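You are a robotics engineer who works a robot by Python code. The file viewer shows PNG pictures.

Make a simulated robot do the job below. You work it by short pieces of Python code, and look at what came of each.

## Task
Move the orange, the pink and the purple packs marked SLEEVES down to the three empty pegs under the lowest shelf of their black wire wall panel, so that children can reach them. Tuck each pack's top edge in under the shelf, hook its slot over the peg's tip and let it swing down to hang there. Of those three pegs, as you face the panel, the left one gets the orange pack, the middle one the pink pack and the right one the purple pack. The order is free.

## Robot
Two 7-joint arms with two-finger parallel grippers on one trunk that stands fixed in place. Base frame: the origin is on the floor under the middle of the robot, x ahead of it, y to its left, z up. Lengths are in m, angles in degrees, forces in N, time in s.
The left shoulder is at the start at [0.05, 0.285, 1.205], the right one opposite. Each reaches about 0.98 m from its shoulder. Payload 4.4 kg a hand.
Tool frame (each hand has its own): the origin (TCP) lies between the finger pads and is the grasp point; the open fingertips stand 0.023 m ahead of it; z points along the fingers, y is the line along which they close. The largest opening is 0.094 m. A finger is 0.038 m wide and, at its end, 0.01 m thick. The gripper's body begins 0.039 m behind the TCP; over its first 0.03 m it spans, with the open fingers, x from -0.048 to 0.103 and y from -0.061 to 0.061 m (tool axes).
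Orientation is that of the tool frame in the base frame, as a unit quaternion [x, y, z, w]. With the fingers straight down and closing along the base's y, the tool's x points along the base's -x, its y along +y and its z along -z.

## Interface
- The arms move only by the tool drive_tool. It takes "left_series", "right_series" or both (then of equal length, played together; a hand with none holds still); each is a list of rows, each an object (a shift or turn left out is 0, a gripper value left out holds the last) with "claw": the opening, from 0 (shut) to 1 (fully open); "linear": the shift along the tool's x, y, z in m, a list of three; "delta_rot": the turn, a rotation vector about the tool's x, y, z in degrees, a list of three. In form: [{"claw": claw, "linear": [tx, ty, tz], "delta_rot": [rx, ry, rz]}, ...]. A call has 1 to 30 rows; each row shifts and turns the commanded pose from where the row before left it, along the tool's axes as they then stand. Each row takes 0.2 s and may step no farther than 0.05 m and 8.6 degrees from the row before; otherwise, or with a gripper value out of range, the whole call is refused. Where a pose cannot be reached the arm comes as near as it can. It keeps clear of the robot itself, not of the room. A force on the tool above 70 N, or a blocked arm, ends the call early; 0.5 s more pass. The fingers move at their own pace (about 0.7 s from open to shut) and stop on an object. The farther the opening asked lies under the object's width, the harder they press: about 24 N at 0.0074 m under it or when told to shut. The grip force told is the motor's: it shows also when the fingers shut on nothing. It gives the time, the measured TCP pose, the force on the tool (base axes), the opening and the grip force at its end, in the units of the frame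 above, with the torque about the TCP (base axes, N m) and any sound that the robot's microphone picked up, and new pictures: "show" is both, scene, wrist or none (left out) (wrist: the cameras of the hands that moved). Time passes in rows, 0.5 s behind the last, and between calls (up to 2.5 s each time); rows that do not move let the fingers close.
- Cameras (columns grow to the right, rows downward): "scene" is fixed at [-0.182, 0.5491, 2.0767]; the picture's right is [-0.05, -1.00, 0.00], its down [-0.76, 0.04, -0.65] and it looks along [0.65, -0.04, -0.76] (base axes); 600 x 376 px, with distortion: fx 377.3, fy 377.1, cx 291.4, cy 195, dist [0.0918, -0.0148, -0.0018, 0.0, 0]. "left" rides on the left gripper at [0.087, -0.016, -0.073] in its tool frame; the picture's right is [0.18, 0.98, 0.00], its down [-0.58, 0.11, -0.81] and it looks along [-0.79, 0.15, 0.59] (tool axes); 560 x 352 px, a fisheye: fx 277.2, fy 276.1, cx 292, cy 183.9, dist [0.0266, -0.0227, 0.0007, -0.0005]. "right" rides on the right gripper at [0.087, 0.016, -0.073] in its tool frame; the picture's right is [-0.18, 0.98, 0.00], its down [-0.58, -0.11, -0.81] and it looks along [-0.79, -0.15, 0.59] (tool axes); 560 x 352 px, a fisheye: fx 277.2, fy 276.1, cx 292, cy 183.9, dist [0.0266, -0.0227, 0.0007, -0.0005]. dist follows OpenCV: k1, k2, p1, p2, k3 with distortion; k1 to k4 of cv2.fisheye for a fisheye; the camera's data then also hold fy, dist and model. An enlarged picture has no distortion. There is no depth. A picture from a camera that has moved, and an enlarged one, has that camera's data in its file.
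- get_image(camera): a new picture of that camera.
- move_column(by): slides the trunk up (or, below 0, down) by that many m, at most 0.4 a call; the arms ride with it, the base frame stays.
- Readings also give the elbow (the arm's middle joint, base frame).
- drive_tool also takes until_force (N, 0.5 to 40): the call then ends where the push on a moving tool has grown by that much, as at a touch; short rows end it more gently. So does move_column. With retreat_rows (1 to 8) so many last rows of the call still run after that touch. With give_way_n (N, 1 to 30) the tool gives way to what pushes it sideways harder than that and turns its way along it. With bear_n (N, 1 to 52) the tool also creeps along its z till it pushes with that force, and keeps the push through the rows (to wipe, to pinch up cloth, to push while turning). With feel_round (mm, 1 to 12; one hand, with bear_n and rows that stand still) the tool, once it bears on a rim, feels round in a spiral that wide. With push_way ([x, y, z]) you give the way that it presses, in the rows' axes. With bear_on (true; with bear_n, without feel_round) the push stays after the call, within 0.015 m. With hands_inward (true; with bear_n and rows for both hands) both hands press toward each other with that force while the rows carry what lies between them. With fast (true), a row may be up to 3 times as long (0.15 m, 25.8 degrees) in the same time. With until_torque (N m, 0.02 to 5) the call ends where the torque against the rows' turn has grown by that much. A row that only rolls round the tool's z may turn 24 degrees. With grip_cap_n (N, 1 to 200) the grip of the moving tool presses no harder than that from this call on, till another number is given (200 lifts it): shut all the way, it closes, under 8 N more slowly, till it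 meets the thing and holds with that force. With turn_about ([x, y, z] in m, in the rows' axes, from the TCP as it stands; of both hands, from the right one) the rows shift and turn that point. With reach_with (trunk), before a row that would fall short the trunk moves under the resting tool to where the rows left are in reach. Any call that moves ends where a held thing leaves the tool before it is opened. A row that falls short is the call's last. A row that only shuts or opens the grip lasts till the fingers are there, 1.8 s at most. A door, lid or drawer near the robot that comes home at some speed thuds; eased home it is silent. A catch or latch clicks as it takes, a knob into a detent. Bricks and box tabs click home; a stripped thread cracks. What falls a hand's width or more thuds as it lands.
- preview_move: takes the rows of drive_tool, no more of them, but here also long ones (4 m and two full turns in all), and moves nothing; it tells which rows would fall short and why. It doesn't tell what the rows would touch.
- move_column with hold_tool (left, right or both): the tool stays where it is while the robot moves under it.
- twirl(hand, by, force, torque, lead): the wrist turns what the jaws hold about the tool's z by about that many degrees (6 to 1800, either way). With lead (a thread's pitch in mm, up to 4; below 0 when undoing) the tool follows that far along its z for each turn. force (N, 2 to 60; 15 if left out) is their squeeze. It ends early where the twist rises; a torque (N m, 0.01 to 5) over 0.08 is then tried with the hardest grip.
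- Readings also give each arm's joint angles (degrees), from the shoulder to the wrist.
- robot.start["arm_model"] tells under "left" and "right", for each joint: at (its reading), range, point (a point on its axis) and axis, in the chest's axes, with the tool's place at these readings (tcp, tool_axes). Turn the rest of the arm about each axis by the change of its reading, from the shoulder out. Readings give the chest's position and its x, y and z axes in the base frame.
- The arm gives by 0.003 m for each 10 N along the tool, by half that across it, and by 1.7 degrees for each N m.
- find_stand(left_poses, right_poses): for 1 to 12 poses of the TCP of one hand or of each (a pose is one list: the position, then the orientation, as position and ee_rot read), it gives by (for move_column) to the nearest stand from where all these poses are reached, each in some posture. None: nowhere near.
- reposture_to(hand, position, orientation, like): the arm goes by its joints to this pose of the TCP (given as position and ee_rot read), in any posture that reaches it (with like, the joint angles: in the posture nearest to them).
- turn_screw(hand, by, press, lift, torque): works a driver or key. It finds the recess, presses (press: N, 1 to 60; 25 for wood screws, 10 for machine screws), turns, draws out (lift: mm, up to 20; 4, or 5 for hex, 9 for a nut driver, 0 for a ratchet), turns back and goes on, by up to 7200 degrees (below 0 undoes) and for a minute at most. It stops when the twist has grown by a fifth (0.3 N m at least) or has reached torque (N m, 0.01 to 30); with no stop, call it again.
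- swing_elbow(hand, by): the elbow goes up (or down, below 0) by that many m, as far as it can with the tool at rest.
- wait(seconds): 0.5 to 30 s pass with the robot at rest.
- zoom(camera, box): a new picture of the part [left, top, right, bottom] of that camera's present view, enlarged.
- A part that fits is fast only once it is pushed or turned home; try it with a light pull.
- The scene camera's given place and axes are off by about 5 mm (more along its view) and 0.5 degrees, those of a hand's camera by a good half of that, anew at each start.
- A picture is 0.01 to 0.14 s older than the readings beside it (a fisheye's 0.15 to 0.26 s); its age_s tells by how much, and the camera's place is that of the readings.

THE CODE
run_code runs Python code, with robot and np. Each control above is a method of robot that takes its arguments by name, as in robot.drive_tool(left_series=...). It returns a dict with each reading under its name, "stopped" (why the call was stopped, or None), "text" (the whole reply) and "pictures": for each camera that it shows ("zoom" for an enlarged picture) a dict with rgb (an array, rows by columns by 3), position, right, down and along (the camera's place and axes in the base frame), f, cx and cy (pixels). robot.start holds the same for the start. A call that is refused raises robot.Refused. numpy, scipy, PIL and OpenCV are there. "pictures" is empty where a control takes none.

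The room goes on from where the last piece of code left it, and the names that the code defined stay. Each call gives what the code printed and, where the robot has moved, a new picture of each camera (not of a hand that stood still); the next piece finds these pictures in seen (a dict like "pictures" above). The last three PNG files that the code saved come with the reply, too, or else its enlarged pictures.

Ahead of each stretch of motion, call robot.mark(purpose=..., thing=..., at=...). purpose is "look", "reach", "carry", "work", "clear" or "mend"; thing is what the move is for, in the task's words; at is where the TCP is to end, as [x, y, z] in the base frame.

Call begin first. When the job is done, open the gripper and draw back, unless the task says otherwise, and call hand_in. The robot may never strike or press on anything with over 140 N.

Request:
begin()

```text
The code runs in /workdir/runs/start0.
t: 0.0
left_position: [0.2866, 0.4226, 1.5651]
left_ee_rot: [-0.001, 1.0, 0.0, 0.0]
left_ft_force: [-0.1, 0.6, 0.0]
left_wrist_torque: [0.0, -0.01, -0.02]
left_width: 0.094
left_grip_force: 0.0
left_joint angles: [20.6, 146.0, 15.4, 93.8, 153.0, -115.2, 16.6]
left_elbow: [-0.0562, 0.5148, 1.5413]
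right_position: [0.5107, 0.0166, 1.5846]
right_ee_rot: [-0.001, 1.0, 0.001, 0.0]
right_ft_force: [0.6, 0.0, -0.1]
right_wrist_torque: [0.02, 0.01, -0.03]
right_width: 0.0941
right_grip_force: 0.0
right_joint angles: [148.9, -2.6, -113.2, 45.7, -30.5, 115.2, -130.4]
right_elbow: [0.2743, -0.2477, 1.5613]
trunk travel left (down, up): [-0.285, 0.279]
chest position: [0.0001, 0.0001, 1.2044]
chest axes: [[1.0, 0.0004, 0.0], [-0.0004, 1.0, 0.0], [0.0, 0.0, 1.0]]
at 0 s; pictures: scene, right, left
```

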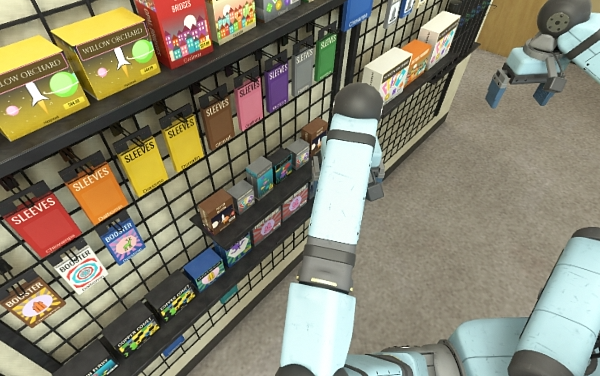

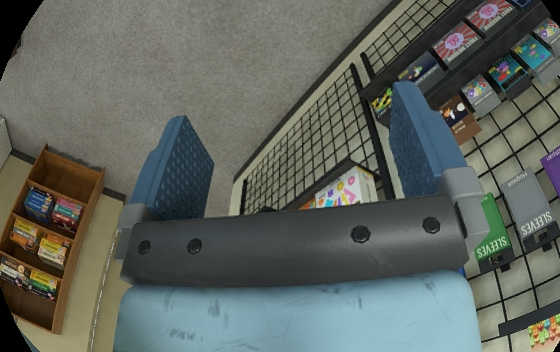

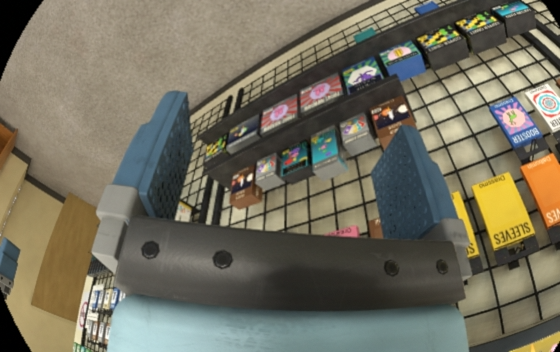

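```python
import json
s=robot.start
print(s.keys())
for k,v in s.items():
    if k not in('pictures','text'): print(k,v)
for c,p in s['pictures'].items():
    print(c,{k:v for k,v in p.items() if k!='rgb'})
from PIL import Image
for c,p in s['pictures'].items():
    im=Image.fromarray(p['rgb']); im.resize((im.width*2,im.height*2),Image.LANCZOS).save(f'{c}0.png')
```

```text
dict_keys(['stopped', 'text', 't', 'left_position', 'left_ee_rot', 'left_ft_force', 'left_wrist_torque', 'left_width', 'left_grip_force', 'left_joint angles', 'left_elbow', 'right_position', 'right_ee_rot', 'right_ft_force', 'right_wrist_torque', 'right_width', 'right_grip_force', 'right_joint angles', 'right_elbow', 'trunk travel left (down, up)', 'chest position', 'chest axes', 'pictures', 'arm_model'])
stopped None
t 0.0
left_position [0.2866, 0.4226, 1.5651]
left_ee_rot [-0.001, 1.0, 0.0, 0.0]
left_ft_force [-0.1, 0.6, 0.0]
left_wrist_torque [0.0, -0.01, -0.02]
left_width 0.094
left_grip_force 0.0
left_joint angles [20.6, 146.0, 15.4, 93.8, 153.0, -115.2, 16.6]
left_elbow [-0.0562, 0.5148, 1.5413]
right_position [0.5107, 0.0166, 1.5846]
right_ee_rot [-0.001, 1.0, 0.001, 0.0]
right_ft_force [0.6, 0.0, -0.1]
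right_wrist_torque [0.02, 0.01, -0.03]
right_width 0.0941
right_grip_force 0.0
right_joint angles [148.9, -2.6, -113.2, 45.7, -30.5, 115.2, -130.4]
right_elbow [0.2743, -0.2477, 1.5613]
trunk travel left (down, up) [-0.285, 0.279]
chest position [0.0001, 0.0001, 1.2044]
chest axes [[1.0, 0.0004, 0.0], [-0.0004, 1.0, 0.0], [0.0, 0.0, 1.0]]
arm_model {'left': {'at': [20.64, 146.01, 15.42, 93.83, 153.0, -115.17, 16.58], 'range': [[-66.0, 170.0], [-23.0, 147.0], [-147.0, 147.0], [2.0, 144.0], [-164.0, 164.0], [-115.0, 115.0], [-172.0, 172.0]], 'point': [[0.05, 0.2094, 0.0], [0.05, 0.285, 0.0], [0.0132, 0.3554, 0.0978], [-0.0557, 0.5154, 0.3355], [0.0506, 0.4933, 0.4061], [0.2865, 0.4233, 0.522], [0.2866, 0.4233, 0.467]], 'axis': [[0.0, -1.0, 0.0], [0.9358, 0.0, 0.3524], [0.2922, -0.559, -0.776], [0.4387, 0.7993, -0.4106], [-0.8674, 0.2573, -0.4259], [-0.2843, -0.9587, -0.0001], [-0.0007, 0.0001, 1.0]], 'slides': [False, False, False, False, False, False, False], 'tcp': [0.2867, 0.4233, 0.36], 'tool_axes': [[-1.0, -0.0012, -0.0007], [-0.0012, 1.0, -0.0001], [0.0007, -0.0001, -1.0]]}, 'right': {'at': [148.9, -2.57, -113.22, 45.71, -30.52, 115.16, -130.43], 'range': [[-66.0, 170.0], [-23.0, 147.0], [-147.0, 147.0], [2.0, 144.0], [-164.0, 164.0], [-115.0, 115.0], [-172.0, 172.0]], 'point': [[0.05, -0.2094, 0.0], [0.05, -0.285, 0.0], [0.115, -0.2793, 0.1078], [0.273, -0.2478, 0.3545], [0.3511, -0.1718, 0.4247], [0.5107, 0.0155, 0.5406], [0.5107, 0.0155, 0.4856]], 'axis': [[0.0, -1.0, 0.0], [0.8563, 0.0, -0.5165], [0.516, 0.0449, 0.8554], [-0.7961, 0.3938, 0.4595], [0.5867, 0.6885, 0.4263], [-0.7612, 0.6485, 0.0002], [0.0007, 0.0011, -1.0]], 'slides': [False, False, False, False, False, False, False], 'tcp': [0.5108, 0.0156, 0.3786], 'tool_axes': [[-1.0, 0.0, -0.0007], [0.0, 1.0,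 0.0011], [0.0007, 0.0011, -1.0]]}}
scene {'position': array([-0.182 ,  0.5491,  2.0767]), 'right': array([-0.054 , -0.9985,  0.    ]), 'down': array([-0.7556,  0.0408, -0.6538]), 'along': array([ 0.6528, -0.0353, -0.7567]), 'f': 377.3, 'cx': 291.4, 'cy': 195.0, 'fy': 377.1, 'dist': array([ 0.0918, -0.0148, -0.0018,  0.    ,  0.    ]), 'model': 'radial', 'age_s': 0.109}
right {'position': array([0.4219, 0.0318, 1.6585]), 'right': array([1.835e-01, 9.830e-01, 7.000e-04]), 'down': array([ 0.5812, -0.109 ,  0.8064]), 'along': array([ 0.7928, -0.1475, -0.5913]), 'f': 277.2, 'cx': 292.0, 'cy': 183.9, 'fy': 276.1, 'dist': array([ 0.0266, -0.0227,  0.0007, -0.0005]), 'model': 'fisheye', 'age_s': 0.23}
left {'position': array([0.1993, 0.4078, 1.6398]), 'right': array([-1.848e-01,  9.828e-01,  2.000e-04]), 'down': array([0.5803, 0.1089, 0.8071]), 'along': array([ 0.7931,  0.1492, -0.5904]), 'f': 277.2, 'cx': 292.0, 'cy': 183.9, 'fy': 276.1, 'dist': array([ 0.0266, -0.0227,  0.0007, -0.0005]), 'model': 'fisheye', 'age_s': 0.188}
at 0 s; pictures: scene0.png, right0.png, left0.png
```

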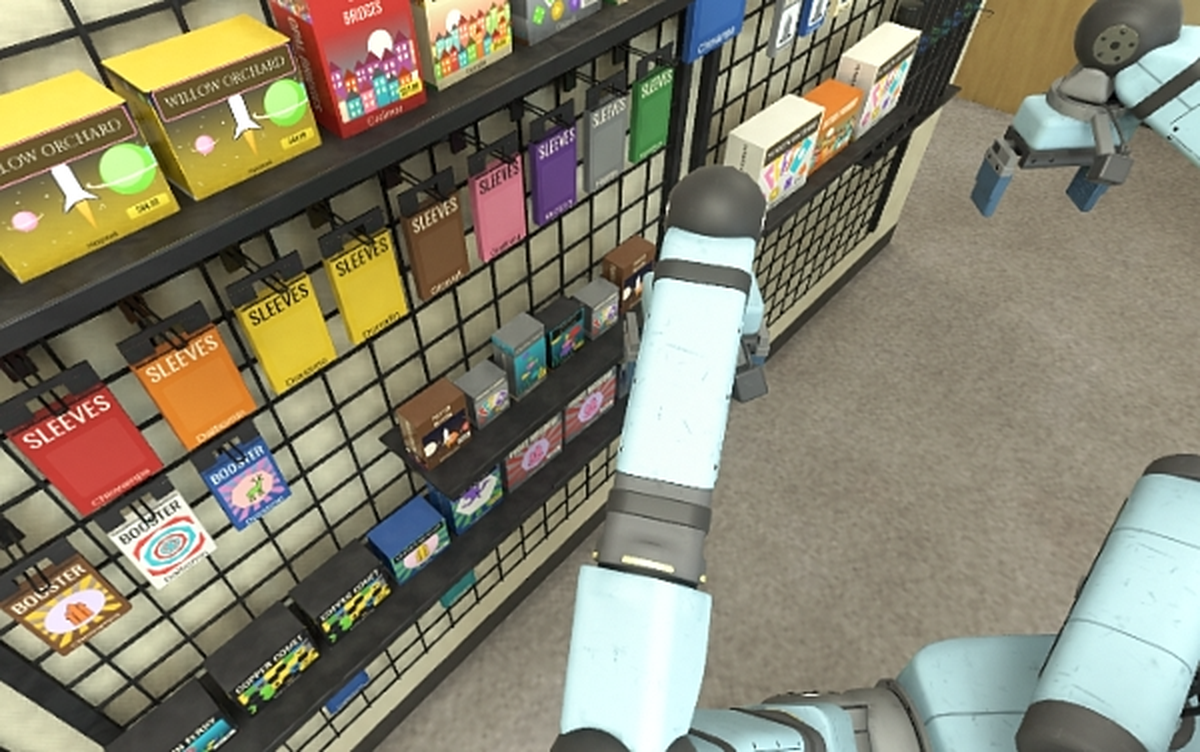

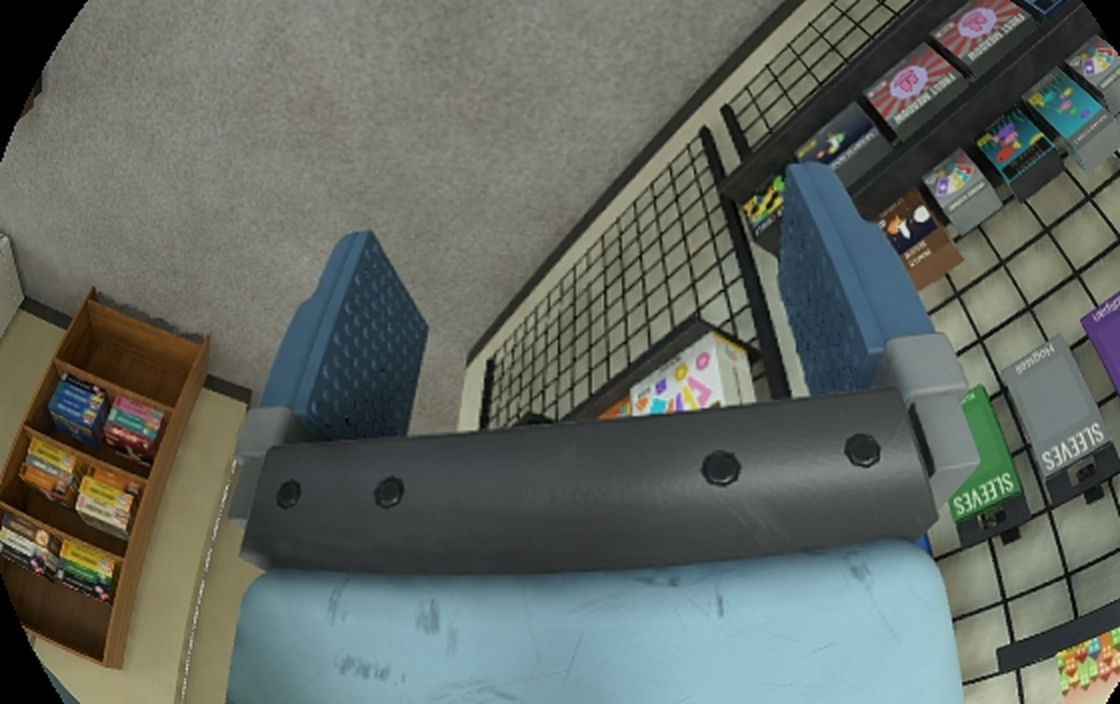

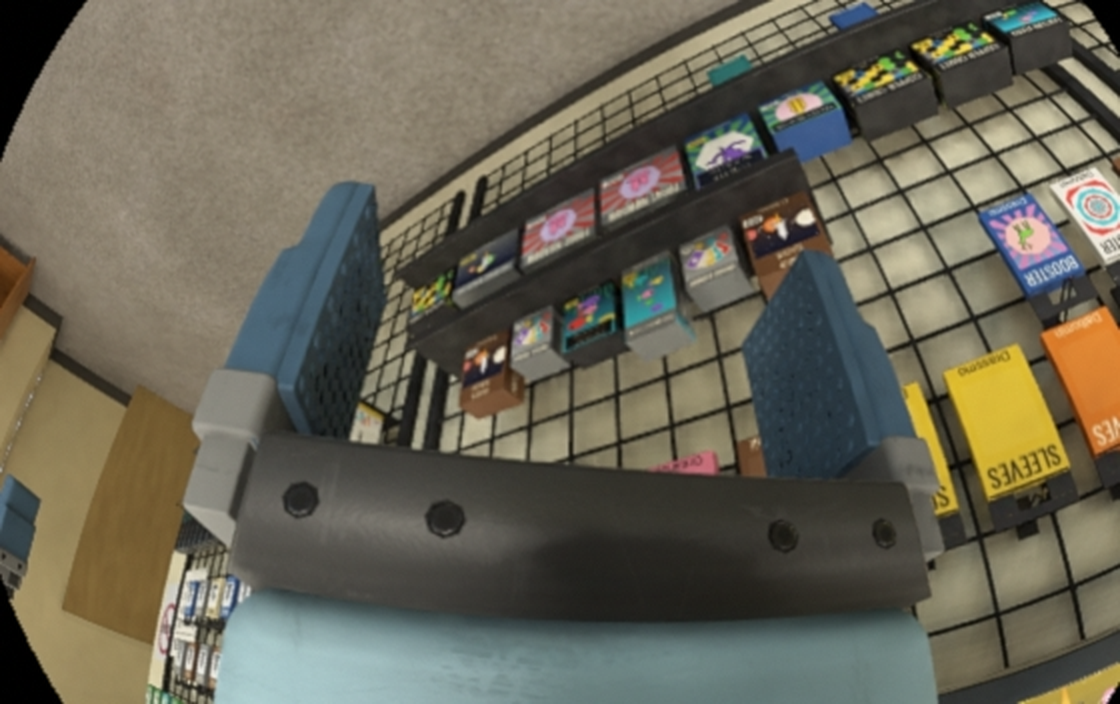

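```python
Z={}
def zoom(cam,box,name):
    r=robot.zoom(camera=cam,box=box)
    p=r['pictures']['zoom']; Z[name]=p
    Image.fromarray(p['rgb']).save(name+'.png')
    print(name,p['rgb'].shape,{k:v for k,v in p.items() if k!='rgb'})
    return p
zoom('scene',[30,130,170,240],'z_or')
zoom('scene',[200,30,340,150],'z_pp')
zoom('scene',[100,220,320,376],'z_low')
```

```text
z_or (377, 600, 3) {'position': array([-0.182 ,  0.5491,  2.0767]), 'right': array([-0.054 , -0.9985,  0.    ]), 'down': array([-0.7556,  0.0408, -0.6538]), 'along': array([ 0.6528, -0.0353, -0.7567]), 'f': 1306.0, 'cx': 943.3, 'cy': 222.0, 'age_s': 0.109}
z_pp (377, 600, 3) {'position': array([-0.182 ,  0.5491,  2.0767]), 'right': array([-0.054 , -0.9985,  0.    ]), 'down': array([-0.7556,  0.0408, -0.6538]), 'along': array([ 0.6528, -0.0353, -0.7567]), 'f': 1210.8, 'cx': 367.9, 'cy': 519.7, 'age_s': 0.109}
z_low (377, 600, 3) {'position': array([-0.182 ,  0.5491,  2.0767]), 'right': array([-0.054 , -0.9985,  0.    ]), 'down': array([-0.7556,  0.0408, -0.6538]), 'along': array([ 0.6528, -0.0353, -0.7567]), 'f': 926.6, 'cx': 494.8, 'cy': -60.6, 'age_s': 0.109}
at 0 s; pictures: z_or.png, z_pp.png, z_low.png
```

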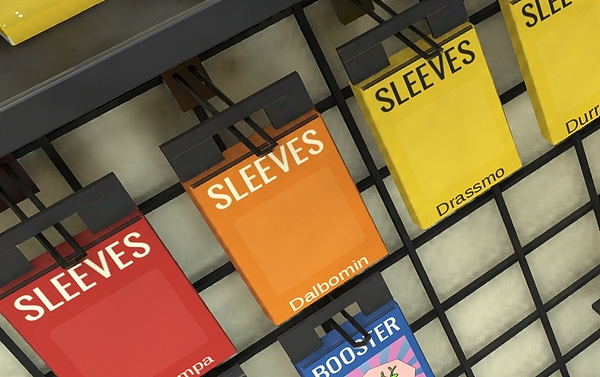

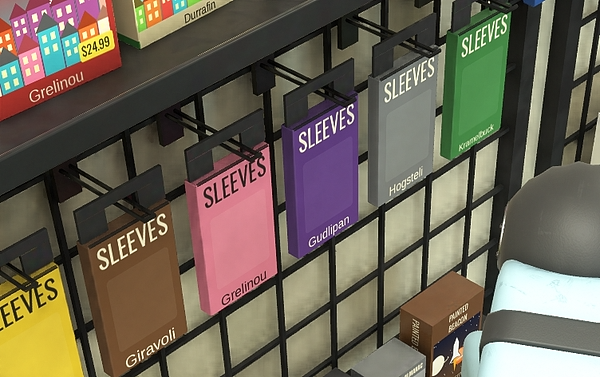

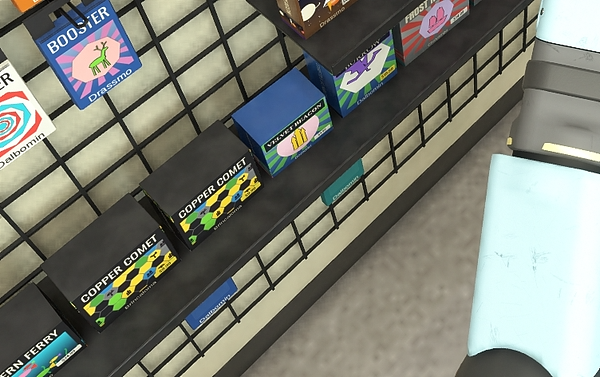

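```python
zoom('scene',[45,135,135,195],'z_or2')
zoom('scene',[210,50,290,105],'z_pk2')
zoom('scene',[240,35,320,90],'z_pu2')
```

```text
z_or2 (377, 600, 3) {'position': array([-0.182 ,  0.5491,  2.0767]), 'right': array([-0.054 , -0.9985,  0.    ]), 'down': array([-0.7556,  0.0408, -0.6538]), 'along': array([ 0.6528, -0.0353, -0.7567]), 'f': 2405.1, 'cx': 1549.3, 'cy': 375.0, 'age_s': 0.109}
z_pk2 (377, 600, 3) {'position': array([-0.182 ,  0.5491,  2.0767]), 'right': array([-0.054 , -0.9985,  0.    ]), 'down': array([-0.7556,  0.0408, -0.6538]), 'along': array([ 0.6528, -0.0353, -0.7567]), 'f': 2639.4, 'cx': 586.7, 'cy': 999.8, 'age_s': 0.109}
z_pu2 (377, 600, 3) {'position': array([-0.182 ,  0.5491,  2.0767]), 'right': array([-0.054 , -0.9985,  0.    ]), 'down': array([-0.7556,  0.0408, -0.6538]), 'along': array([ 0.6528, -0.0353, -0.7567]), 'f': 2667.4, 'cx': 379.8, 'cy': 1112.0, 'age_s': 0.109}
at 0 s; pictures: z_or2.png, z_pk2.png, z_pu2.png
```

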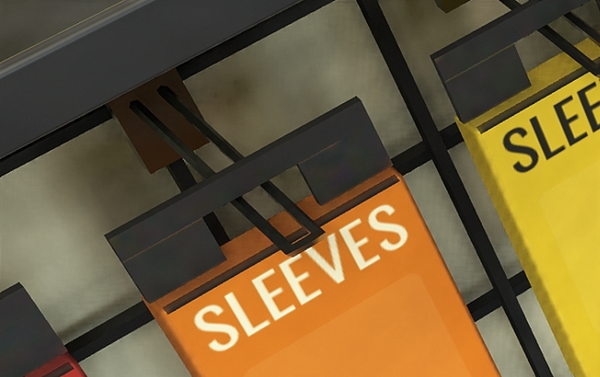

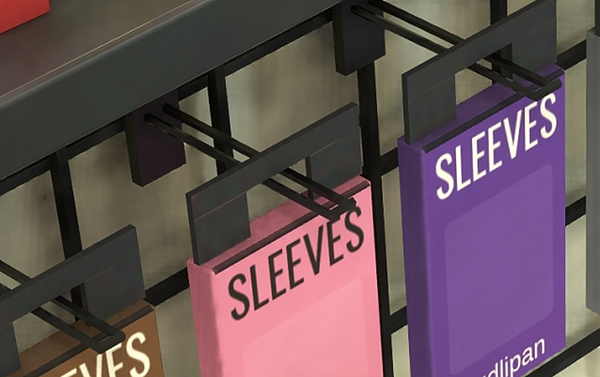

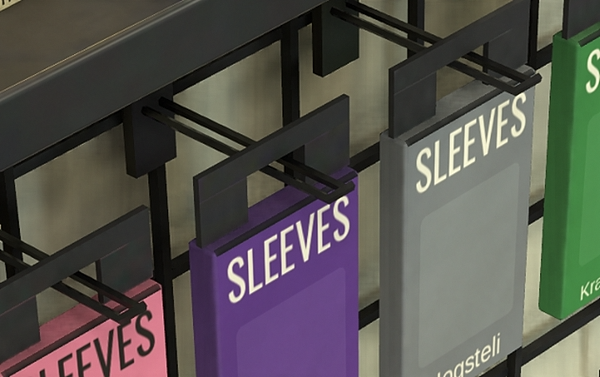

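```python
zoom('left',[420,70,560,290],'zl_a')
zoom('left',[300,0,560,130],'zl_b')
zoom('right',[440,120,560,300],'zr_a')
```

```text
zl_a (560, 560, 3) {'position': array([0.1993, 0.4078, 1.6398]), 'right': array([-1.848e-01,  9.828e-01,  2.000e-04]), 'down': array([0.5803, 0.1089, 0.8071]), 'along': array([ 0.7931,  0.1492, -0.5904]), 'f': 427.9, 'cx': -168.5, 'cy': 291.9, 'age_s': 0.188}
zl_b (560, 560, 3) {'position': array([0.1993, 0.4078, 1.6398]), 'right': array([-1.848e-01,  9.828e-01,  2.000e-04]), 'down': array([0.5803, 0.1089, 0.8071]), 'along': array([ 0.7931,  0.1492, -0.5904]), 'f': 264.8, 'cx': -8.0, 'cy': 567.6, 'age_s': 0.188}
zr_a (560, 560, 3) {'position': array([0.4219, 0.0318, 1.6585]), 'right': array([1.835e-01, 9.830e-01, 7.000e-04]), 'down': array([ 0.5812, -0.109 ,  0.8064]), 'along': array([ 0.7928, -0.1475, -0.5913]), 'f': 531.5, 'cx': -303.9, 'cy': 188.1, 'age_s': 0.23}
at 0 s; pictures: zl_a.png, zl_b.png, zr_a.png
```

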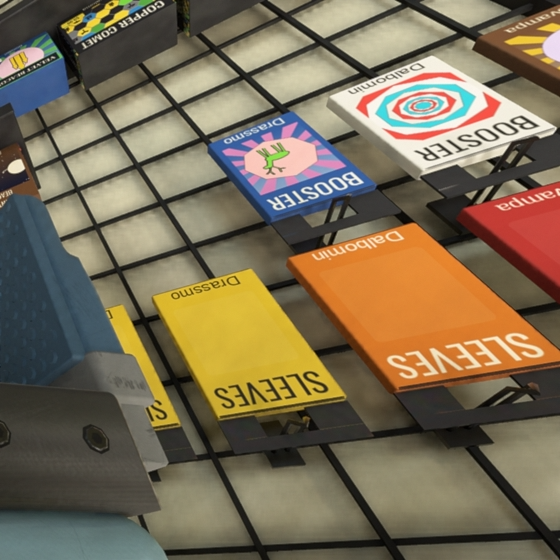

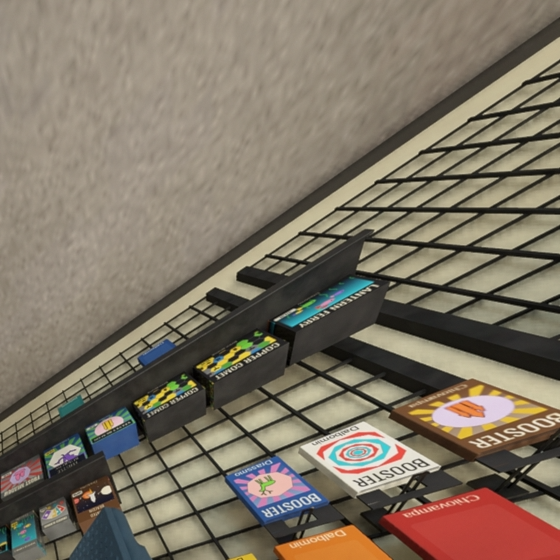

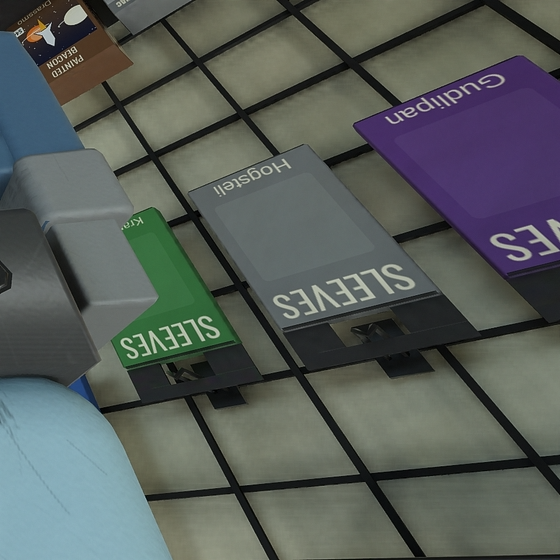

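```python
import cv2
from scipy.spatial.transform import Rotation as Rot
np.set_printoptions(precision=4,suppress=True)
def ray(p,u,v):
    fx=p['f']; fy=p.get('fy',fx)
    K=np.array([[fx,0,p['cx']],[0,fy,p['cy']],[0,0,1.]])
    pt=np.array([[[u,v]]],float)
    m=p.get('model')
    if m=='fisheye': x,y=cv2.fisheye.undistortPoints(pt,K,np.array(p['dist'],float))[0,0]
    elif m=='radial': x,y=cv2.undistortPoints(pt,K,np.array(p['dist'],float))[0,0]
    else: x,y=(u-p['cx'])/fx,(v-p['cy'])/fy
    d=np.array(p['right'])*x+np.array(p['down'])*y+np.array(p['along'])
    return np.array(p['position'],float),d/np.linalg.norm(d)
def proj(p,X):
    X=np.atleast_2d(X)-np.array(p['position'])
    c=np.stack([X@np.array(p['right']),X@np.array(p['down']),X@np.array(p['along'])],1)
    fx=p['f']; fy=p.get('fy',fx)
    K=np.array([[fx,0,p['cx']],[0,fy,p['cy']],[0,0,1.]])
    m=p.get('model')
    if m=='fisheye':
        r=np.hypot(c[:,0],c[:,1]); th=np.arctan2(r,c[:,2]); k=p['dist']
        td=th*(1+k[0]*th**2+k[1]*th**4+k[2]*th**6+k[3]*th**8)
        return np.stack([p['cx']+fx*td*c[:,0]/r,p['cy']+fy*td*c[:,1]/r],1)
    if m=='radial': return cv2.projectPoints(c,np.zeros(3),np.zeros(3),K,np.array(p['dist'],float))[0][:,0]
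    return np.stack([p['cx']+fx*c[:,0]/c[:,2],p['cy']+fy*c[:,1]/c[:,2]],1)
def tri(*obs):
    A=np.zeros((3,3));b=np.zeros(3);rs=[]
    for p,u,v in obs:
        if isinstance(p,str): p=Z[p]
        o,d=ray(p,u,v); M=np.eye(3)-np.outer(d,d); A+=M;b+=M@o; rs.append((o,M))
    X=np.linalg.solve(A,b)
    return X,[round(float(np.linalg.norm(M@(X-o))),4) for o,M in rs]
for n,o in {
 'or BL':(('z_or',278,325),('zl_a',415,223)),
 'or BR':(('z_or',388,256),('zl_a',289,257)),
 'or TR':(('z_or',321,116),('zl_a',394,391)),
 'or tabTR':(('z_or',296,71),('zl_a',423,431)),
 'ye BL':(('z_or',424,229),('zl_a',252,268)),
 'ye BR':(('z_or',522,167),('zl_a',153,295)),
 'ye TR':(('z_or',474,26),('zl_a',215,420)),
 'ye TL':(('z_or',359,90),('zl_a',347,398)),
 'pu BL':(('z_pp',299,258),('zr_a',524,55)),
 'pu BR':(('z_pp',358,221),('zr_a',354,123)),
 'pu TR':(('z_pp',357,95),('zr_a',504,277)),
 'gy BL':(('z_pp',379,207),('zr_a',304,144)),
 'gy BR':(('z_pp',431,174),('zr_a',189,191)),
 'gy TR':(('z_pp',439,49),('zr_a',282,331)),
 'gy TL':(('z_pp',379,82),('zr_a',441,293)),
 'gn TL':(('z_pp',459,38),('zr_a',241,342)),
 'gn TR':(('z_pp',512,7),('zr_a',124,369)),
 'blue low BL':(('z_low',194,330),('zl_b',169,339)),
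 'blue low BR':(('z_low',239,295),('zl_b',138,355)),
 'teal low BL':(('z_low',327,210),('zl_b',80,395)),
 'teal low BR':(('z_low',364,180),('zl_b',58,407)),
 'velvet top L':(('z_low',262,150),('zl_a',47,33)),
}.items(): print(n,*tri(*o))
```

```text
or BL [0.369  0.971  1.3628] [0.0022, 0.0022]
or BR [0.4289 0.9113 1.3607] [0.0028, 0.0028]
or TR [0.43   0.9085 1.4998] [0.0038, 0.0038]
or tabTR [0.4359 0.9142 1.5308] [0.0022, 0.0022]
ye BL [0.4496 0.8895 1.3628] [0.0016, 0.0016]
ye BR [0.5098 0.8291 1.3613] [0.0022, 0.0022]
ye TR [0.5119 0.8272 1.4999] [0.004, 0.004]
ye TL [0.4504 0.8897 1.5001] [0.0024, 0.0024]
pu BL [0.7736 0.5639 1.3594] [0.0004, 0.0004]
pu BR [0.8351 0.5041 1.3569] [0.0012, 0.0012]
pu TR [0.8358 0.5038 1.4948] [0.0023, 0.0023]
gy BL [0.8568 0.4817 1.3575] [0.0012, 0.0012]
gy BR [0.9163 0.4235 1.356 ] [0.0021, 0.0021]
gy TR [0.9142 0.4211 1.4958] [0.0028, 0.0028]
gy TL [0.8549 0.4825 1.496 ] [0.0021, 0.0021]
gn TL [0.9308 0.4002 1.4976] [0.0027, 0.0027]
gn TR [0.9959 0.3395 1.4956] [0.0035, 0.0035]
blue low BL [0.3375 1.0008 0.5623] [0.0039, 0.0039]
blue low BR [0.3971 0.9419 0.5391] [0.0031, 0.0031]
teal low BL [0.5506 0.8116 0.516 ] [0.0052, 0.0052]
teal low BR [0.6102 0.7493 0.505 ] [0.0049, 0.0049]
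velvet top L [0.4664 0.8401 0.8594] [0.0174, 0.0174]
at 0 s; pictures: none, as the robot has not moved
```

```python
zoom('left',[180,100,270,190],'zl_c')
zoom('right',[340,40,440,140],'zr_c')
zoom('right',[470,270,560,352],'zr_d')
```

```text
zl_c (560, 560, 3) {'position': array([0.1993, 0.4078, 1.6398]), 'right': array([-0.1848,  0.9828,  0.0002]), 'down': array([0.5803, 0.1089, 0.8071]), 'along': array([ 0.7931,  0.1492, -0.5904]), 'f': 1555.9, 'cx': 683.9, 'cy': 518.8, 'age_s': 0.188}
zr_c (560, 560, 3) {'position': array([0.4219, 0.0318, 1.6585]), 'right': array([0.1835, 0.983 , 0.0007]), 'down': array([ 0.5812, -0.109 ,  0.8064]), 'along': array([ 0.7928, -0.1475, -0.5913]), 'f': 1173.1, 'cx': -206.9, 'cy': 749.0, 'age_s': 0.23}
zr_d (560, 560, 3) {'position': array([0.4219, 0.0318, 1.6585]), 'right': array([0.1835, 0.983 , 0.0007]), 'down': array([ 0.5812, -0.109 ,  0.8064]), 'along': array([ 0.7928, -0.1475, -0.5913]), 'f': 316.3, 'cx': -118.6, 'cy': -118.6, 'age_s': 0.23}
at 0 s; pictures: zl_c.png, zr_c.png, zr_d.png
```

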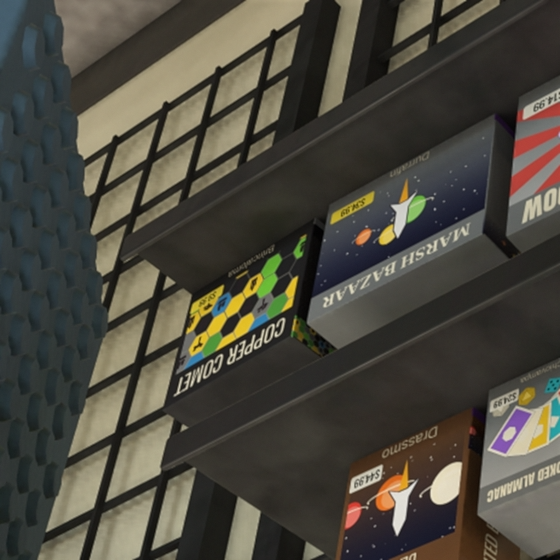

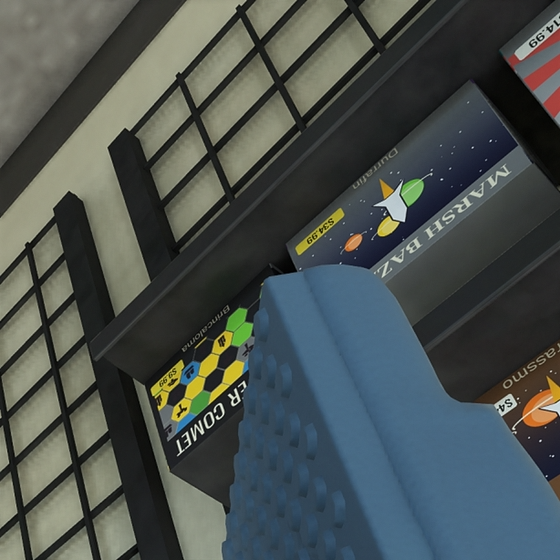

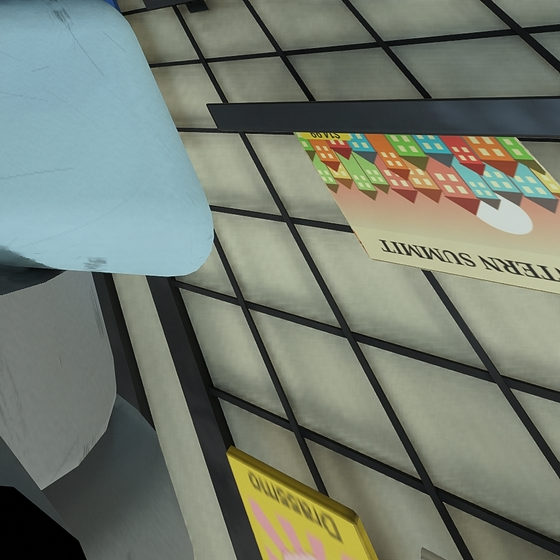

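```python
zoom('scene',[170,190,270,320],'z_sh')
zoom('left',[340,0,450,110],'zl_d')
zoom('scene',[290,0,400,70],'z_top')
```

```text
z_sh (377, 600, 3) {'position': array([-0.182 ,  0.5491,  2.0767]), 'right': array([-0.054 , -0.9985,  0.    ]), 'down': array([-0.7556,  0.0408, -0.6538]), 'along': array([ 0.6528, -0.0353, -0.7567]), 'f': 1101.0, 'cx': 506.3, 'cy': 14.5, 'age_s': 0.109}
zl_d (560, 560, 3) {'position': array([0.1993, 0.4078, 1.6398]), 'right': array([-0.1848,  0.9828,  0.0002]), 'down': array([0.5803, 0.1089, 0.8071]), 'along': array([ 0.7931,  0.1492, -0.5904]), 'f': 896.4, 'cx': -146.0, 'cy': 807.6, 'age_s': 0.188}
z_top (377, 600, 3) {'position': array([-0.182 ,  0.5491,  2.0767]), 'right': array([-0.054 , -0.9985,  0.    ]), 'down': array([-0.7556,  0.0408, -0.6538]), 'along': array([ 0.6528, -0.0353, -0.7567]), 'f': 2094.7, 'cx': 7.5, 'cy': 1057.2, 'age_s': 0.109}
at 0 s; pictures: z_sh.png, zl_d.png, z_top.png
```

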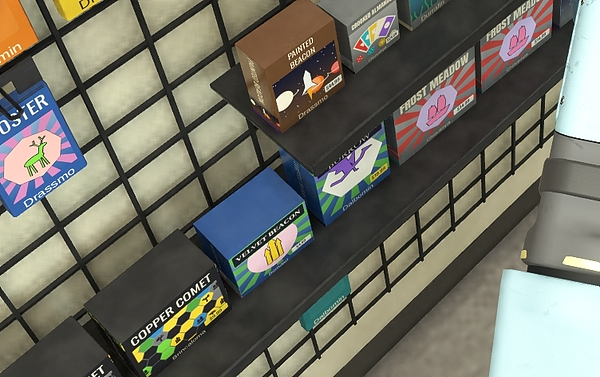

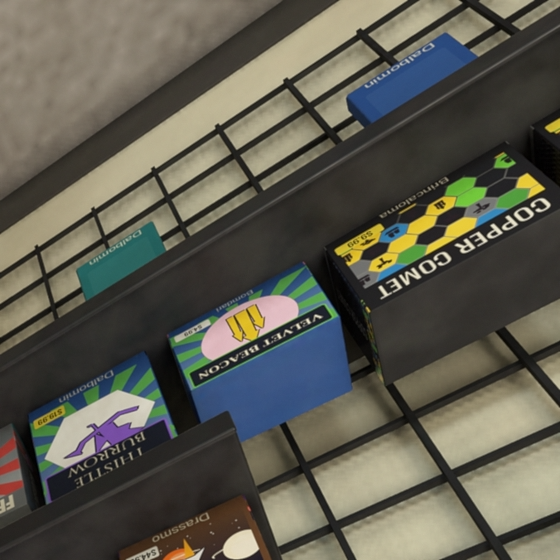

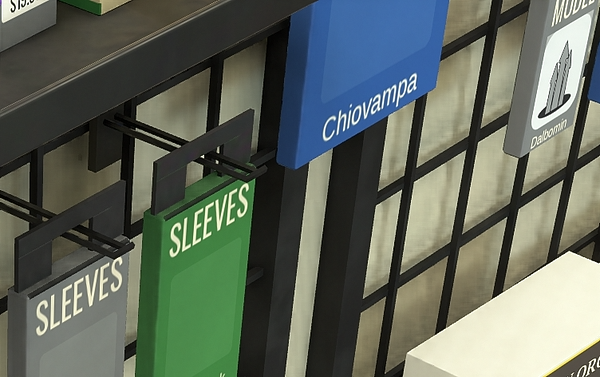

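```python
th=np.radians(45)
N=np.array([np.cos(th),np.sin(th),0]);U=np.array([np.sin(th),-np.cos(th),0]);UP=np.array([0,0,1.])
W=np.stack([U,N,UP],1)   # wall->base
def w(X): return W.T@np.array(X)
def b(X): return W@np.array(X)
def hit(p,u,v,ax,val):
    if isinstance(p,str): p=Z[p]
    o,d=ray(p,u,v);o=w(o);d=w(d);return o+d*(val-o[ax])/d[ax]
def T(d):
    for n,o in d.items():
        X,e=tri(*o); print(n,w(X),e)
T({'low shelf R top':(('zl_c',122,260),('zr_c',97,361)),
 'low shelf R bot':(('zl_c',124,238),('zr_c',89,343)),
 'copper BR':(('zl_c',191,293),('zr_c',150,384)),
 'marsh BR':(('zl_c',329,205),('zr_c',286,244)),
 'marsh BL':(('zl_c',495,114),('zr_c',473,81)),
 'post bottom':(('zl_c',308,2),('zr_c',108,147)),
 'mid shelf L top':(('z_sh',313,167),('zl_d',235,428)),
 'velvet BL':(('z_sh',241,298),('zl_d',303,263)),
 'velvet BR':(('z_sh',313,238),('zl_d',168,335)),
 'teal BL':(('z_sh',309,335),('zl_d',152,221)),
 'teal BR':(('z_sh',351,298),('zl_d',77,267)),
 'blue BL':(('z_low',195,331),('zl_d',447,33)),
 'blue BR':(('z_low',239,295),('zl_d',347,94)),
 'or BL':(('z_or',278,325),('zl_a',415,223)),
 'or BR':(('z_or',388,256),('zl_a',289,257)),
 'or TR':(('z_or2',402,176),('zl_a',394,391)),
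 'or tabTR':(('z_or2',359,97),('zl_a',423,431)),
 'or peg tip':(('z_or2',305,243),('zl_a',527,387)),
 'pu BL':(('z_pp',299,258),('zr_a',524,55)),
 'pu BR':(('z_pp',358,221),('zr_a',354,123)),
 'gy tabTL':(('z_pu2',392,69),('zr_a',479,336)),
 'gy tabTR':(('z_top',126,181),('zr_a',308,372)),
 'gy peg tip':(('z_pu2',528,85),('zr_a',362,327)),
})
print('pink',hit('z_pp',210,317,1,.946),hit('z_pp',280,272,1,.946),hit('z_pk2',209,276,1,.946),hit('z_pk2',371,179,1,.946))
print('top shelf', [hit('zr_d',207,104,1,n) for n in(.85,.88,.91)],[hit('zr_d',218,131,1,n) for n in(.85,.88,.91)],[hit('z_top',100,113,1,n) for n in(.85,.88,.91)])
```

```text
low shelf R top [0.6101 0.8441 0.8542] [0.0012, 0.0012]
low shelf R bot [0.6105 0.8404 0.834 ] [0.0003, 0.0003]
copper BR [0.6034 0.8991 0.8472] [0.0026, 0.0026]
marsh BR [0.4657 0.8966 0.8387] [0.0001, 0.0001]
marsh BL [0.3221 0.9013 0.8387] [0.0005, 0.0005]
post bottom [0.5859 0.9214 0.4784] [0.0054, 0.0054]
mid shelf L top [-0.1706  0.8514  1.0733] [0.0027, 0.0027]
velvet BL [-0.2702  0.9241  0.8164] [0.0023, 0.0023]
velvet BR [-0.1555  0.9189  0.8177] [0.0014, 0.0014]
teal BL [-0.1848  0.9546  0.5313] [0.0045, 0.0045]
teal BR [-0.0969  0.9618  0.51  ] [0.0049, 0.0049]
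blue BL [-0.4686  0.9498  0.5481] [0.0035, 0.0035]
blue BR [-0.3845  0.9516  0.5338] [0.0053, 0.0053]
or BL [-0.4257  0.9475  1.3628] [0.0022, 0.0022]
or BR [-0.3411  0.9476  1.3607] [0.0028, 0.0028]
or TR [-0.3382  0.9475  1.5   ] [0.0032, 0.0032]
or tabTR [-0.338   0.9539  1.531 ] [0.0022, 0.0022]
or peg tip [-0.3831  0.9173  1.5201] [0.0015, 0.0015]
pu BL [0.1482 0.9458 1.3594] [0.0004, 0.0004]
pu BR [0.2341 0.947  1.3569] [0.0012, 0.0012]
gy tabTL [0.264  0.9535 1.5265] [0.0009, 0.0009]
gy tabTR [0.3506 0.9509 1.5275] [0.0022, 0.0022]
gy peg tip [0.3075 0.9163 1.5148] [0.0003, 0.0003]
pink [0.0312 0.946  1.3582] [0.1223 0.946  1.3569] [0.0322 0.946  1.4953] [0.1196 0.946  1.4965]
top shelf [array([0.4223, 0.85  , 1.6506]), array([0.4306, 0.88  , 1.6501]), array([0.4389, 0.91  , 1.6497])] [array([0.4244, 0.85  , 1.6737]), array([0.4328, 0.88  , 1.6745]), array([0.4412, 0.91  , 1.6754])] [array([0.2027, 0.85  , 1.6448]), array([0.2393, 0.88  , 1.6229]), array([0.2759, 0.91  , 1.6009])]
at 0 s; pictures: none, as the robot has not moved
```

```python
from scipy.spatial.transform import Slerp
from scipy.interpolate import CubicSpline, PchipInterpolator
AM=robot.start['arm_model']
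def fk(hand,q,chest_z):
    m=AM[hand];R=np.eye(3);t=np.zeros(3);pts=[]
    for i in range(7):
        p=np.array(m['point'][i]);a=np.array(m['axis'][i]);a=a/np.linalg.norm(a)
        pts.append(R@p+t)
        Ri=Rot.from_rotvec(a*np.radians(q[i]-m['at'][i])).as_matrix()
        t=t+R@(p-Ri@p);R=R@Ri
    c=np.array([0,0,chest_z])
    return R@np.array(m['tcp'])+t+c, R@np.array(m['tool_axes']).T, np.array(pts)+c
def Rw(pitch=0,yaw=0,roll=0):
    "fingers into the wall, tool x down; pitch>0 fingers up; yaw>0 to the left"
    R0=np.stack([-UP,np.cross(N,-UP),N],1)
    return Rot.from_rotvec(UP*np.radians(yaw)).as_matrix()@Rot.from_rotvec(U*np.radians(pitch)).as_matrix()@R0@Rot.from_rotvec([0,0,np.radians(roll)]).as_matrix()
last=dict(robot.start)
def pose(hand): return np.array(last[hand+'_position']),Rot.from_quat(last[hand+'_ee_rot']).as_matrix()
def rows_from(p0,R0,P,Rs,claws=None):
    rows=[]
    for i,(p,R) in enumerate(zip(P,Rs)):
        r={'linear':(R0.T@(p-p0)).tolist(),'delta_rot':np.degrees(Rot.from_matrix(R0.T@R).as_rotvec()).tolist()}
        if claws is not None and claws[i] is not None: r['claw']=float(claws[i])
        rows.append(r);p0,R0=p,R
    return rows
def ease(n,r=0.3):
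    t=(np.arange(n)+.5)/n; v=np.minimum(1,np.minimum(t,1-t)/r); v=np.sin(v*np.pi/2)
    return np.cumsum(v)/v.sum()
def line(hand,p1,R1,n,claw=None,start=None):
    p0,R0=start or pose(hand); s=ease(n); sl=Slerp([0,1+1e-9],Rot.from_matrix([R0,R1]))
    return rows_from(p0,R0,[p0+(p1-p0)*k for k in s],sl(s).as_matrix(),[claw]*n)
def lim(rows): return max(np.linalg.norm(r['linear']) for r in rows),max(np.linalg.norm(r['delta_rot']) for r in rows)
def PQ(p,R): return list(map(float,p))+list(map(float,Rot.from_matrix(R).as_quat()))
print(fk('left',last['left_joint angles'],1.2044)[0],fk('right',last['right_joint angles'],1.2044)[0])
LP=[PQ(b([u,.945,1.40]),Rw(5)) for u in(-.383,.076,.191)]+[PQ(b([u,.95,.6]),Rw(p)) for u in(-.283,0,.145) for p in (5,-20)]
print(robot.find_stand(left_poses=LP)['text'])
Robs=Rw(-25,45)
for P in ([.35,.6,.68],[.4,.62,.68],[.35,.65,.68]):
    print(P,robot.find_stand(right_poses=[PQ(b(P),Robs)])['text'])
print(robot.preview_move(right_series=line('right',b([.35,.6,.88]),Robs,24))['text'])
print(robot.preview_move(left_series=line('left',b([-.383,.85,1.40]),Rw(5),20))['text'])
```

```text
[0.2869 0.4235 1.5643] [0.5105 0.0159 1.583 ]
by: -0.2
[0.35, 0.6, 0.68] by: -0.2
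[0.4, 0.62, 0.68] by: -0.2
[0.35, 0.65, 0.68] by: None
right hand would fall short: row 17, 18, 19, 20, 21, 22, 23 (row 17: joint 7 at its end (1 is at the shoulder); short by 0.021 m and 3.0 degrees; another posture of the arm reaches the last pose; with reach_with the robot looks for a place from which the rows are in reach)
every row is in reach
at 0 s; pictures: scene
```

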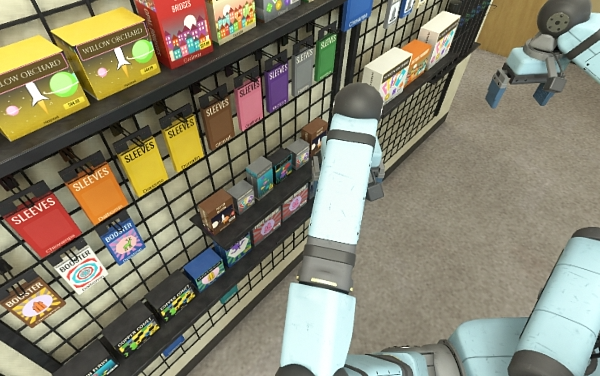

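```python
CAM={}
for h in('left','right'):
    p,R=pose(h);c=robot.start['pictures'][h]
    CAM[h]={'t':R.T@(c['position']-p),'R':R.T@np.stack([c['right'],c['down'],c['along']],1)}
    print(CAM[h])
def vcam(h,p,R):
    c=dict(robot.start['pictures'][h]);M=R@CAM[h]['R']
    c.update(position=p+R@CAM[h]['t'],right=M[:,0],down=M[:,1],along=M[:,2]);return c
for P in ([.38,.62,.67],):
  for ang in [(-30,40,0),(-30,30,0),(-30,20,0),(-35,10,0),(-25,25,-30),(-25,25,30),(-20,15,45),(-20,15,-45),(-5,10,90),(-5,10,-90)]:
    R=Rw(*ang);c=vcam('right',b(P),R)
    t=robot.preview_move(right_series=line('right',b(P)+[0,0,.2],R,26))['text']
    print(ang,w(c['position']),proj(c,[b([u,.92,.70]) for u in(-.57,-.28,0,.15,.3)]).round().tolist(),t[:130])
```

```text
{'t': array([ 0.0873, -0.0146, -0.0747]), 'R': array([[ 0.1828, -0.5805, -0.7934],
       [ 0.9832,  0.1077,  0.1476],
       [-0.0002, -0.8071,  0.5904]])}
{'t': array([ 0.0888,  0.0155, -0.0739]), 'R': array([[-0.1855, -0.581 , -0.7925],
       [ 0.9826, -0.1085, -0.1503],
       [ 0.0013, -0.8066,  0.591 ]])}
(-30, 40, 0) [0.4378 0.527  0.6301] [[464.0, 77.0], [427.0, 83.0], [363.0, 96.0], [306.0, 109.0], [227.0, 131.0]] right hand would fall short: row 19, 20, 21, 22, 23, 24, 25 (row 19: joint 7 at its end (1 is at the shoulder); short by 0.037 m a
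(-30, 30, 0) [0.4207 0.5184 0.6301] [[510.0, 80.0], [472.0, 84.0], [404.0, 94.0], [344.0, 105.0], [262.0, 123.0]] right hand would fall short: row 21, 22, 23, 24, 26 (row 21: joint 7 at its end (1 is at the shoulder); short by 0.031 m and 4.0 d
(-30, 20, 0) [0.4025 0.5129 0.6301] [[556.0, 86.0], [516.0, 88.0], [445.0, 94.0], [382.0, 102.0], [297.0, 117.0]] every row is in reach
(-35, 10, 0) [0.3841 0.5076 0.6397] [[600.0, 109.0], [561.0, 109.0], [488.0, 113.0], [422.0, 119.0], [335.0, 130.0]] every row is in reach
(-25, 25, -30) [0.4515 0.54   0.6245] [[453.0, 138.0], [419.0, 128.0], [358.0, 111.0], [302.0, 99.0], [222.0, 85.0]] every row is in reach
(-25, 25, 30) [0.3682 0.5084 0.6386] [[564.0, -40.0], [531.0, -24.0], [466.0, 12.0], [409.0, 47.0], [334.0, 98.0]] right hand would fall short: row 24, 25 (row 24: joint 7 at its end (1 is at the shoulder); short by 0.018 m and 2.0 degrees; anot
(-20, 15, 45) [0.3313 0.5168 0.6466] [[559.0, -120.0], [541.0, -110.0], [491.0, -68.0], [440.0, -20.0], [373.0, 49.0]] every row is in reach
(-20, 15, -45) [0.4545 0.542  0.626 ] [[447.0, 178.0], [417.0, 160.0], [363.0, 129.0], [314.0, 102.0], [240.0, 68.0]] every row is in reach
(-5, 10, 90) [0.3051 0.5334 0.6919] [[252.0, -203.0], [266.0, -223.0], [294.0, -196.0], [315.0, -135.0], [334.0, -37.0]] every row is in reach
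(-5, 10, -90) [0.4804 0.5616 0.661 ] [[316.0, 221.0], [308.0, 191.0], [293.0, 137.0], [278.0, 88.0], [256.0, 14.0]] right hand would fall short: row 18, 19, 20, 21, 22, 23, 24, 25, 26 (row 18: joint 5 at its end (1 is at the shoulder); short by 0
at 0 s; pictures: scene
```

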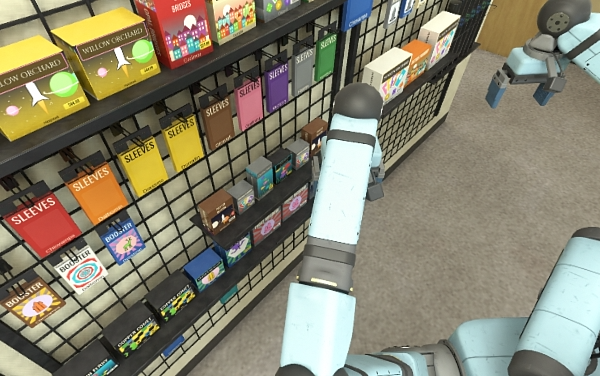

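```python
for P in ([.38,.64,.71],):
  for ang in [(-15,30,-20),(-15,35,-20),(-15,35,-30),(-20,35,-30),(-20,40,-20),(-15,30,-45),(-20,30,-35),(-20,30,-10),(-15,25,-55)]:
    R=Rw(*ang);c=vcam('right',b(P),R)
    t=robot.preview_move(right_series=line('right',b(P)+[0,0,.2],R,26))['text']
    print(ang,w(c['position']),proj(c,[b([u,.92,.72]) for u in(-.57,-.28,0,.15,.3)]).round().tolist(),t[:130])
```

```text
(-15, 30, -20) [0.4408 0.5662 0.6434] [[478.0, 74.0], [443.0, 66.0], [379.0, 54.0], [319.0, 48.0], [231.0, 46.0]] every row is in reach
(-15, 35, -20) [0.447  0.5718 0.6434] [[456.0, 64.0], [422.0, 57.0], [359.0, 49.0], [300.0, 45.0], [212.0, 46.0]] right hand would fall short: row 19 (row 19: joint 7 at its end (1 is at the shoulder); short by 0.009 m and 2.0 degrees; another 
(-15, 35, -30) [0.4588 0.5814 0.6474] [[434.0, 83.0], [402.0, 73.0], [344.0, 56.0], [288.0, 45.0], [202.0, 34.0]] every row is in reach
(-20, 35, -30) [0.4618 0.5772 0.6557] [[426.0, 99.0], [394.0, 89.0], [337.0, 74.0], [282.0, 63.0], [198.0, 51.0]] right hand would fall short: row 19, 20, 21, 22, 23, 24, 25 (row 19: joint 7 at its end (1 is at the shoulder); short by 0.033 m a
(-20, 40, -20) [0.4562 0.5737 0.6519] [[428.0, 73.0], [395.0, 68.0], [334.0, 62.0], [277.0, 61.0], [192.0, 64.0]] right hand would fall short: row 18, 19, 20, 21, 22, 23, 24, 25 (row 18: joint 7 at its end (1 is at the shoulder); short by 0.025
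(-15, 30, -45) [0.4701 0.5876 0.6579] [[413.0, 121.0], [386.0, 104.0], [336.0, 76.0], [288.0, 52.0], [210.0, 20.0]] every row is in reach
(-20, 30, -35) [0.4617 0.5748 0.6586] [[432.0, 119.0], [402.0, 106.0], [346.0, 85.0], [293.0, 69.0], [211.0, 49.0]] every row is in reach
(-20, 30, -10) [0.4302 0.5533 0.6506] [[495.0, 66.0], [459.0, 63.0], [392.0, 60.0], [331.0, 63.0], [243.0, 72.0]] right hand would fall short: row 20, 21, 22, 23, 24, 25 (row 20: joint 7 at its end (1 is at the shoulder); short by 0.007 m and 1
(-15, 25, -55) [0.4749 0.5874 0.6677] [[398.0, 150.0], [375.0, 130.0], [332.0, 94.0], [290.0, 63.0], [221.0, 17.0]] every row is in reach
at 0 s; pictures: scene
```

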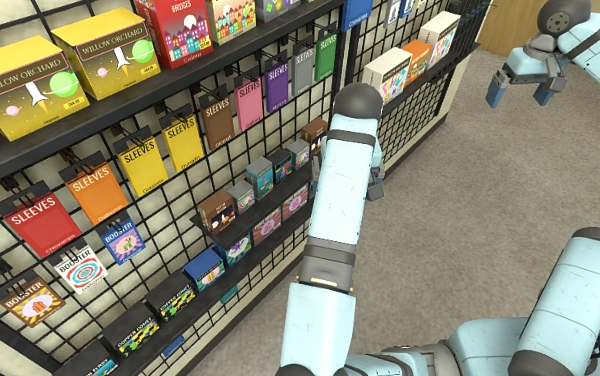

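```python
LOG=[]
def upd(r,show=True):
    global last
    last={**last,**r}; LOG.append({k:v for k,v in r.items() if k!='pictures'})
    if show:
        print('t',r.get('t'),'stopped',r.get('stopped'))
        for h in('left','right'):
            if h+'_position' in r:
                p,R=pose(h); e=Rot.from_matrix(W.T@R@Rw().T@W).as_euler('ZXY',degrees=True)
                print(h,'wall',w(p),'yaw/pitch/roll',e.round(2),'F',w(r[h+'_ft_force']).round(2),'M',w(r[h+'_wrist_torque']).round(2),'wid',r[h+'_width'],r[h+'_grip_force'],'q',r[h+'_joint angles'],'elb',w(r[h+'_elbow']))
        print('chest',r.get('chest position'),[l for l in r['text'].split('\n') if not l.startswith(('left_','right_','t:','chest','trunk'))])
    return r
Pobs=b([.38,.64,.71]);Robs=Rw(-15,35,-30)
robot.mark(purpose='look',thing='the three empty pegs under the lowest shelf',at=Pobs.tolist())
upd(robot.move_column(by=-0.2))
rows=line('right',Pobs,Robs,24);print(lim(rows))
t=robot.preview_move(right_series=rows)['text'];print(t)
if t.startswith('every'): upd(robot.drive_tool(right_series=rows))
```

```text
t 2.8 stopped None
solution.py:74: UserWarning: Gimbal lock detected. Setting third angle to zero since it is not possible to uniquely determine all angles.
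left wall [-0.0963  0.5023  1.3666] yaw/pitch/roll [-44.89 -90.     0.  ] F [-0.49  0.07 -0.2 ] M [-0.    0.03 -0.01] wid 0.094 0.1 q [20.6, 146.0, 15.5, 93.7, 153.0, -115.3, 16.6] elb [-0.4049  0.3227  1.3394]
right wall [0.35   0.3728 1.3845] yaw/pitch/roll [-44.89 -90.     0.  ] F [ 0.14  0.71 -0.2 ] M [-0.02 -0.01  0.01] wid 0.0941 0.0 q [148.9, -2.7, -113.1, 45.2, -30.6, 115.5, -130.6] elb [0.3682 0.0204 1.3554]
chest [-0.0007, -0.0002, 1.0046] []
(np.float64(0.03865459544291588), np.float64(6.695829237824))
every row is in reach
t 8.0 stopped None
left wall [-0.0962  0.5022  1.3662] yaw/pitch/roll [-44.89 -90.     0.  ] F [ 0.49 -0.21  0.  ] M [0.01 0.01 0.03] wid 0.094 0.0 q [20.5, 146.0, 15.6, 93.6, 153.0, -115.3, 16.6] elb [-0.4049  0.3227  1.3394]
right wall [0.3813 0.6398 0.7094] yaw/pitch/roll [ 34.87 -15.15 -30.03] F [-0.07  0.92 -0.5 ] M [ 0.01 -0.01  0.01] wid 0.0941 0.0 q [84.6, -5.3, -127.0, 50.2, -134.0, -30.2, -156.6] elb [0.4907 0.1656 0.9497]
chest [0.0001, 0.0004, 1.0037] ["right joints allow a turn about the tool's z of: [330.0, -30.0]"]
at 8 s; pictures: scene, right, left
```

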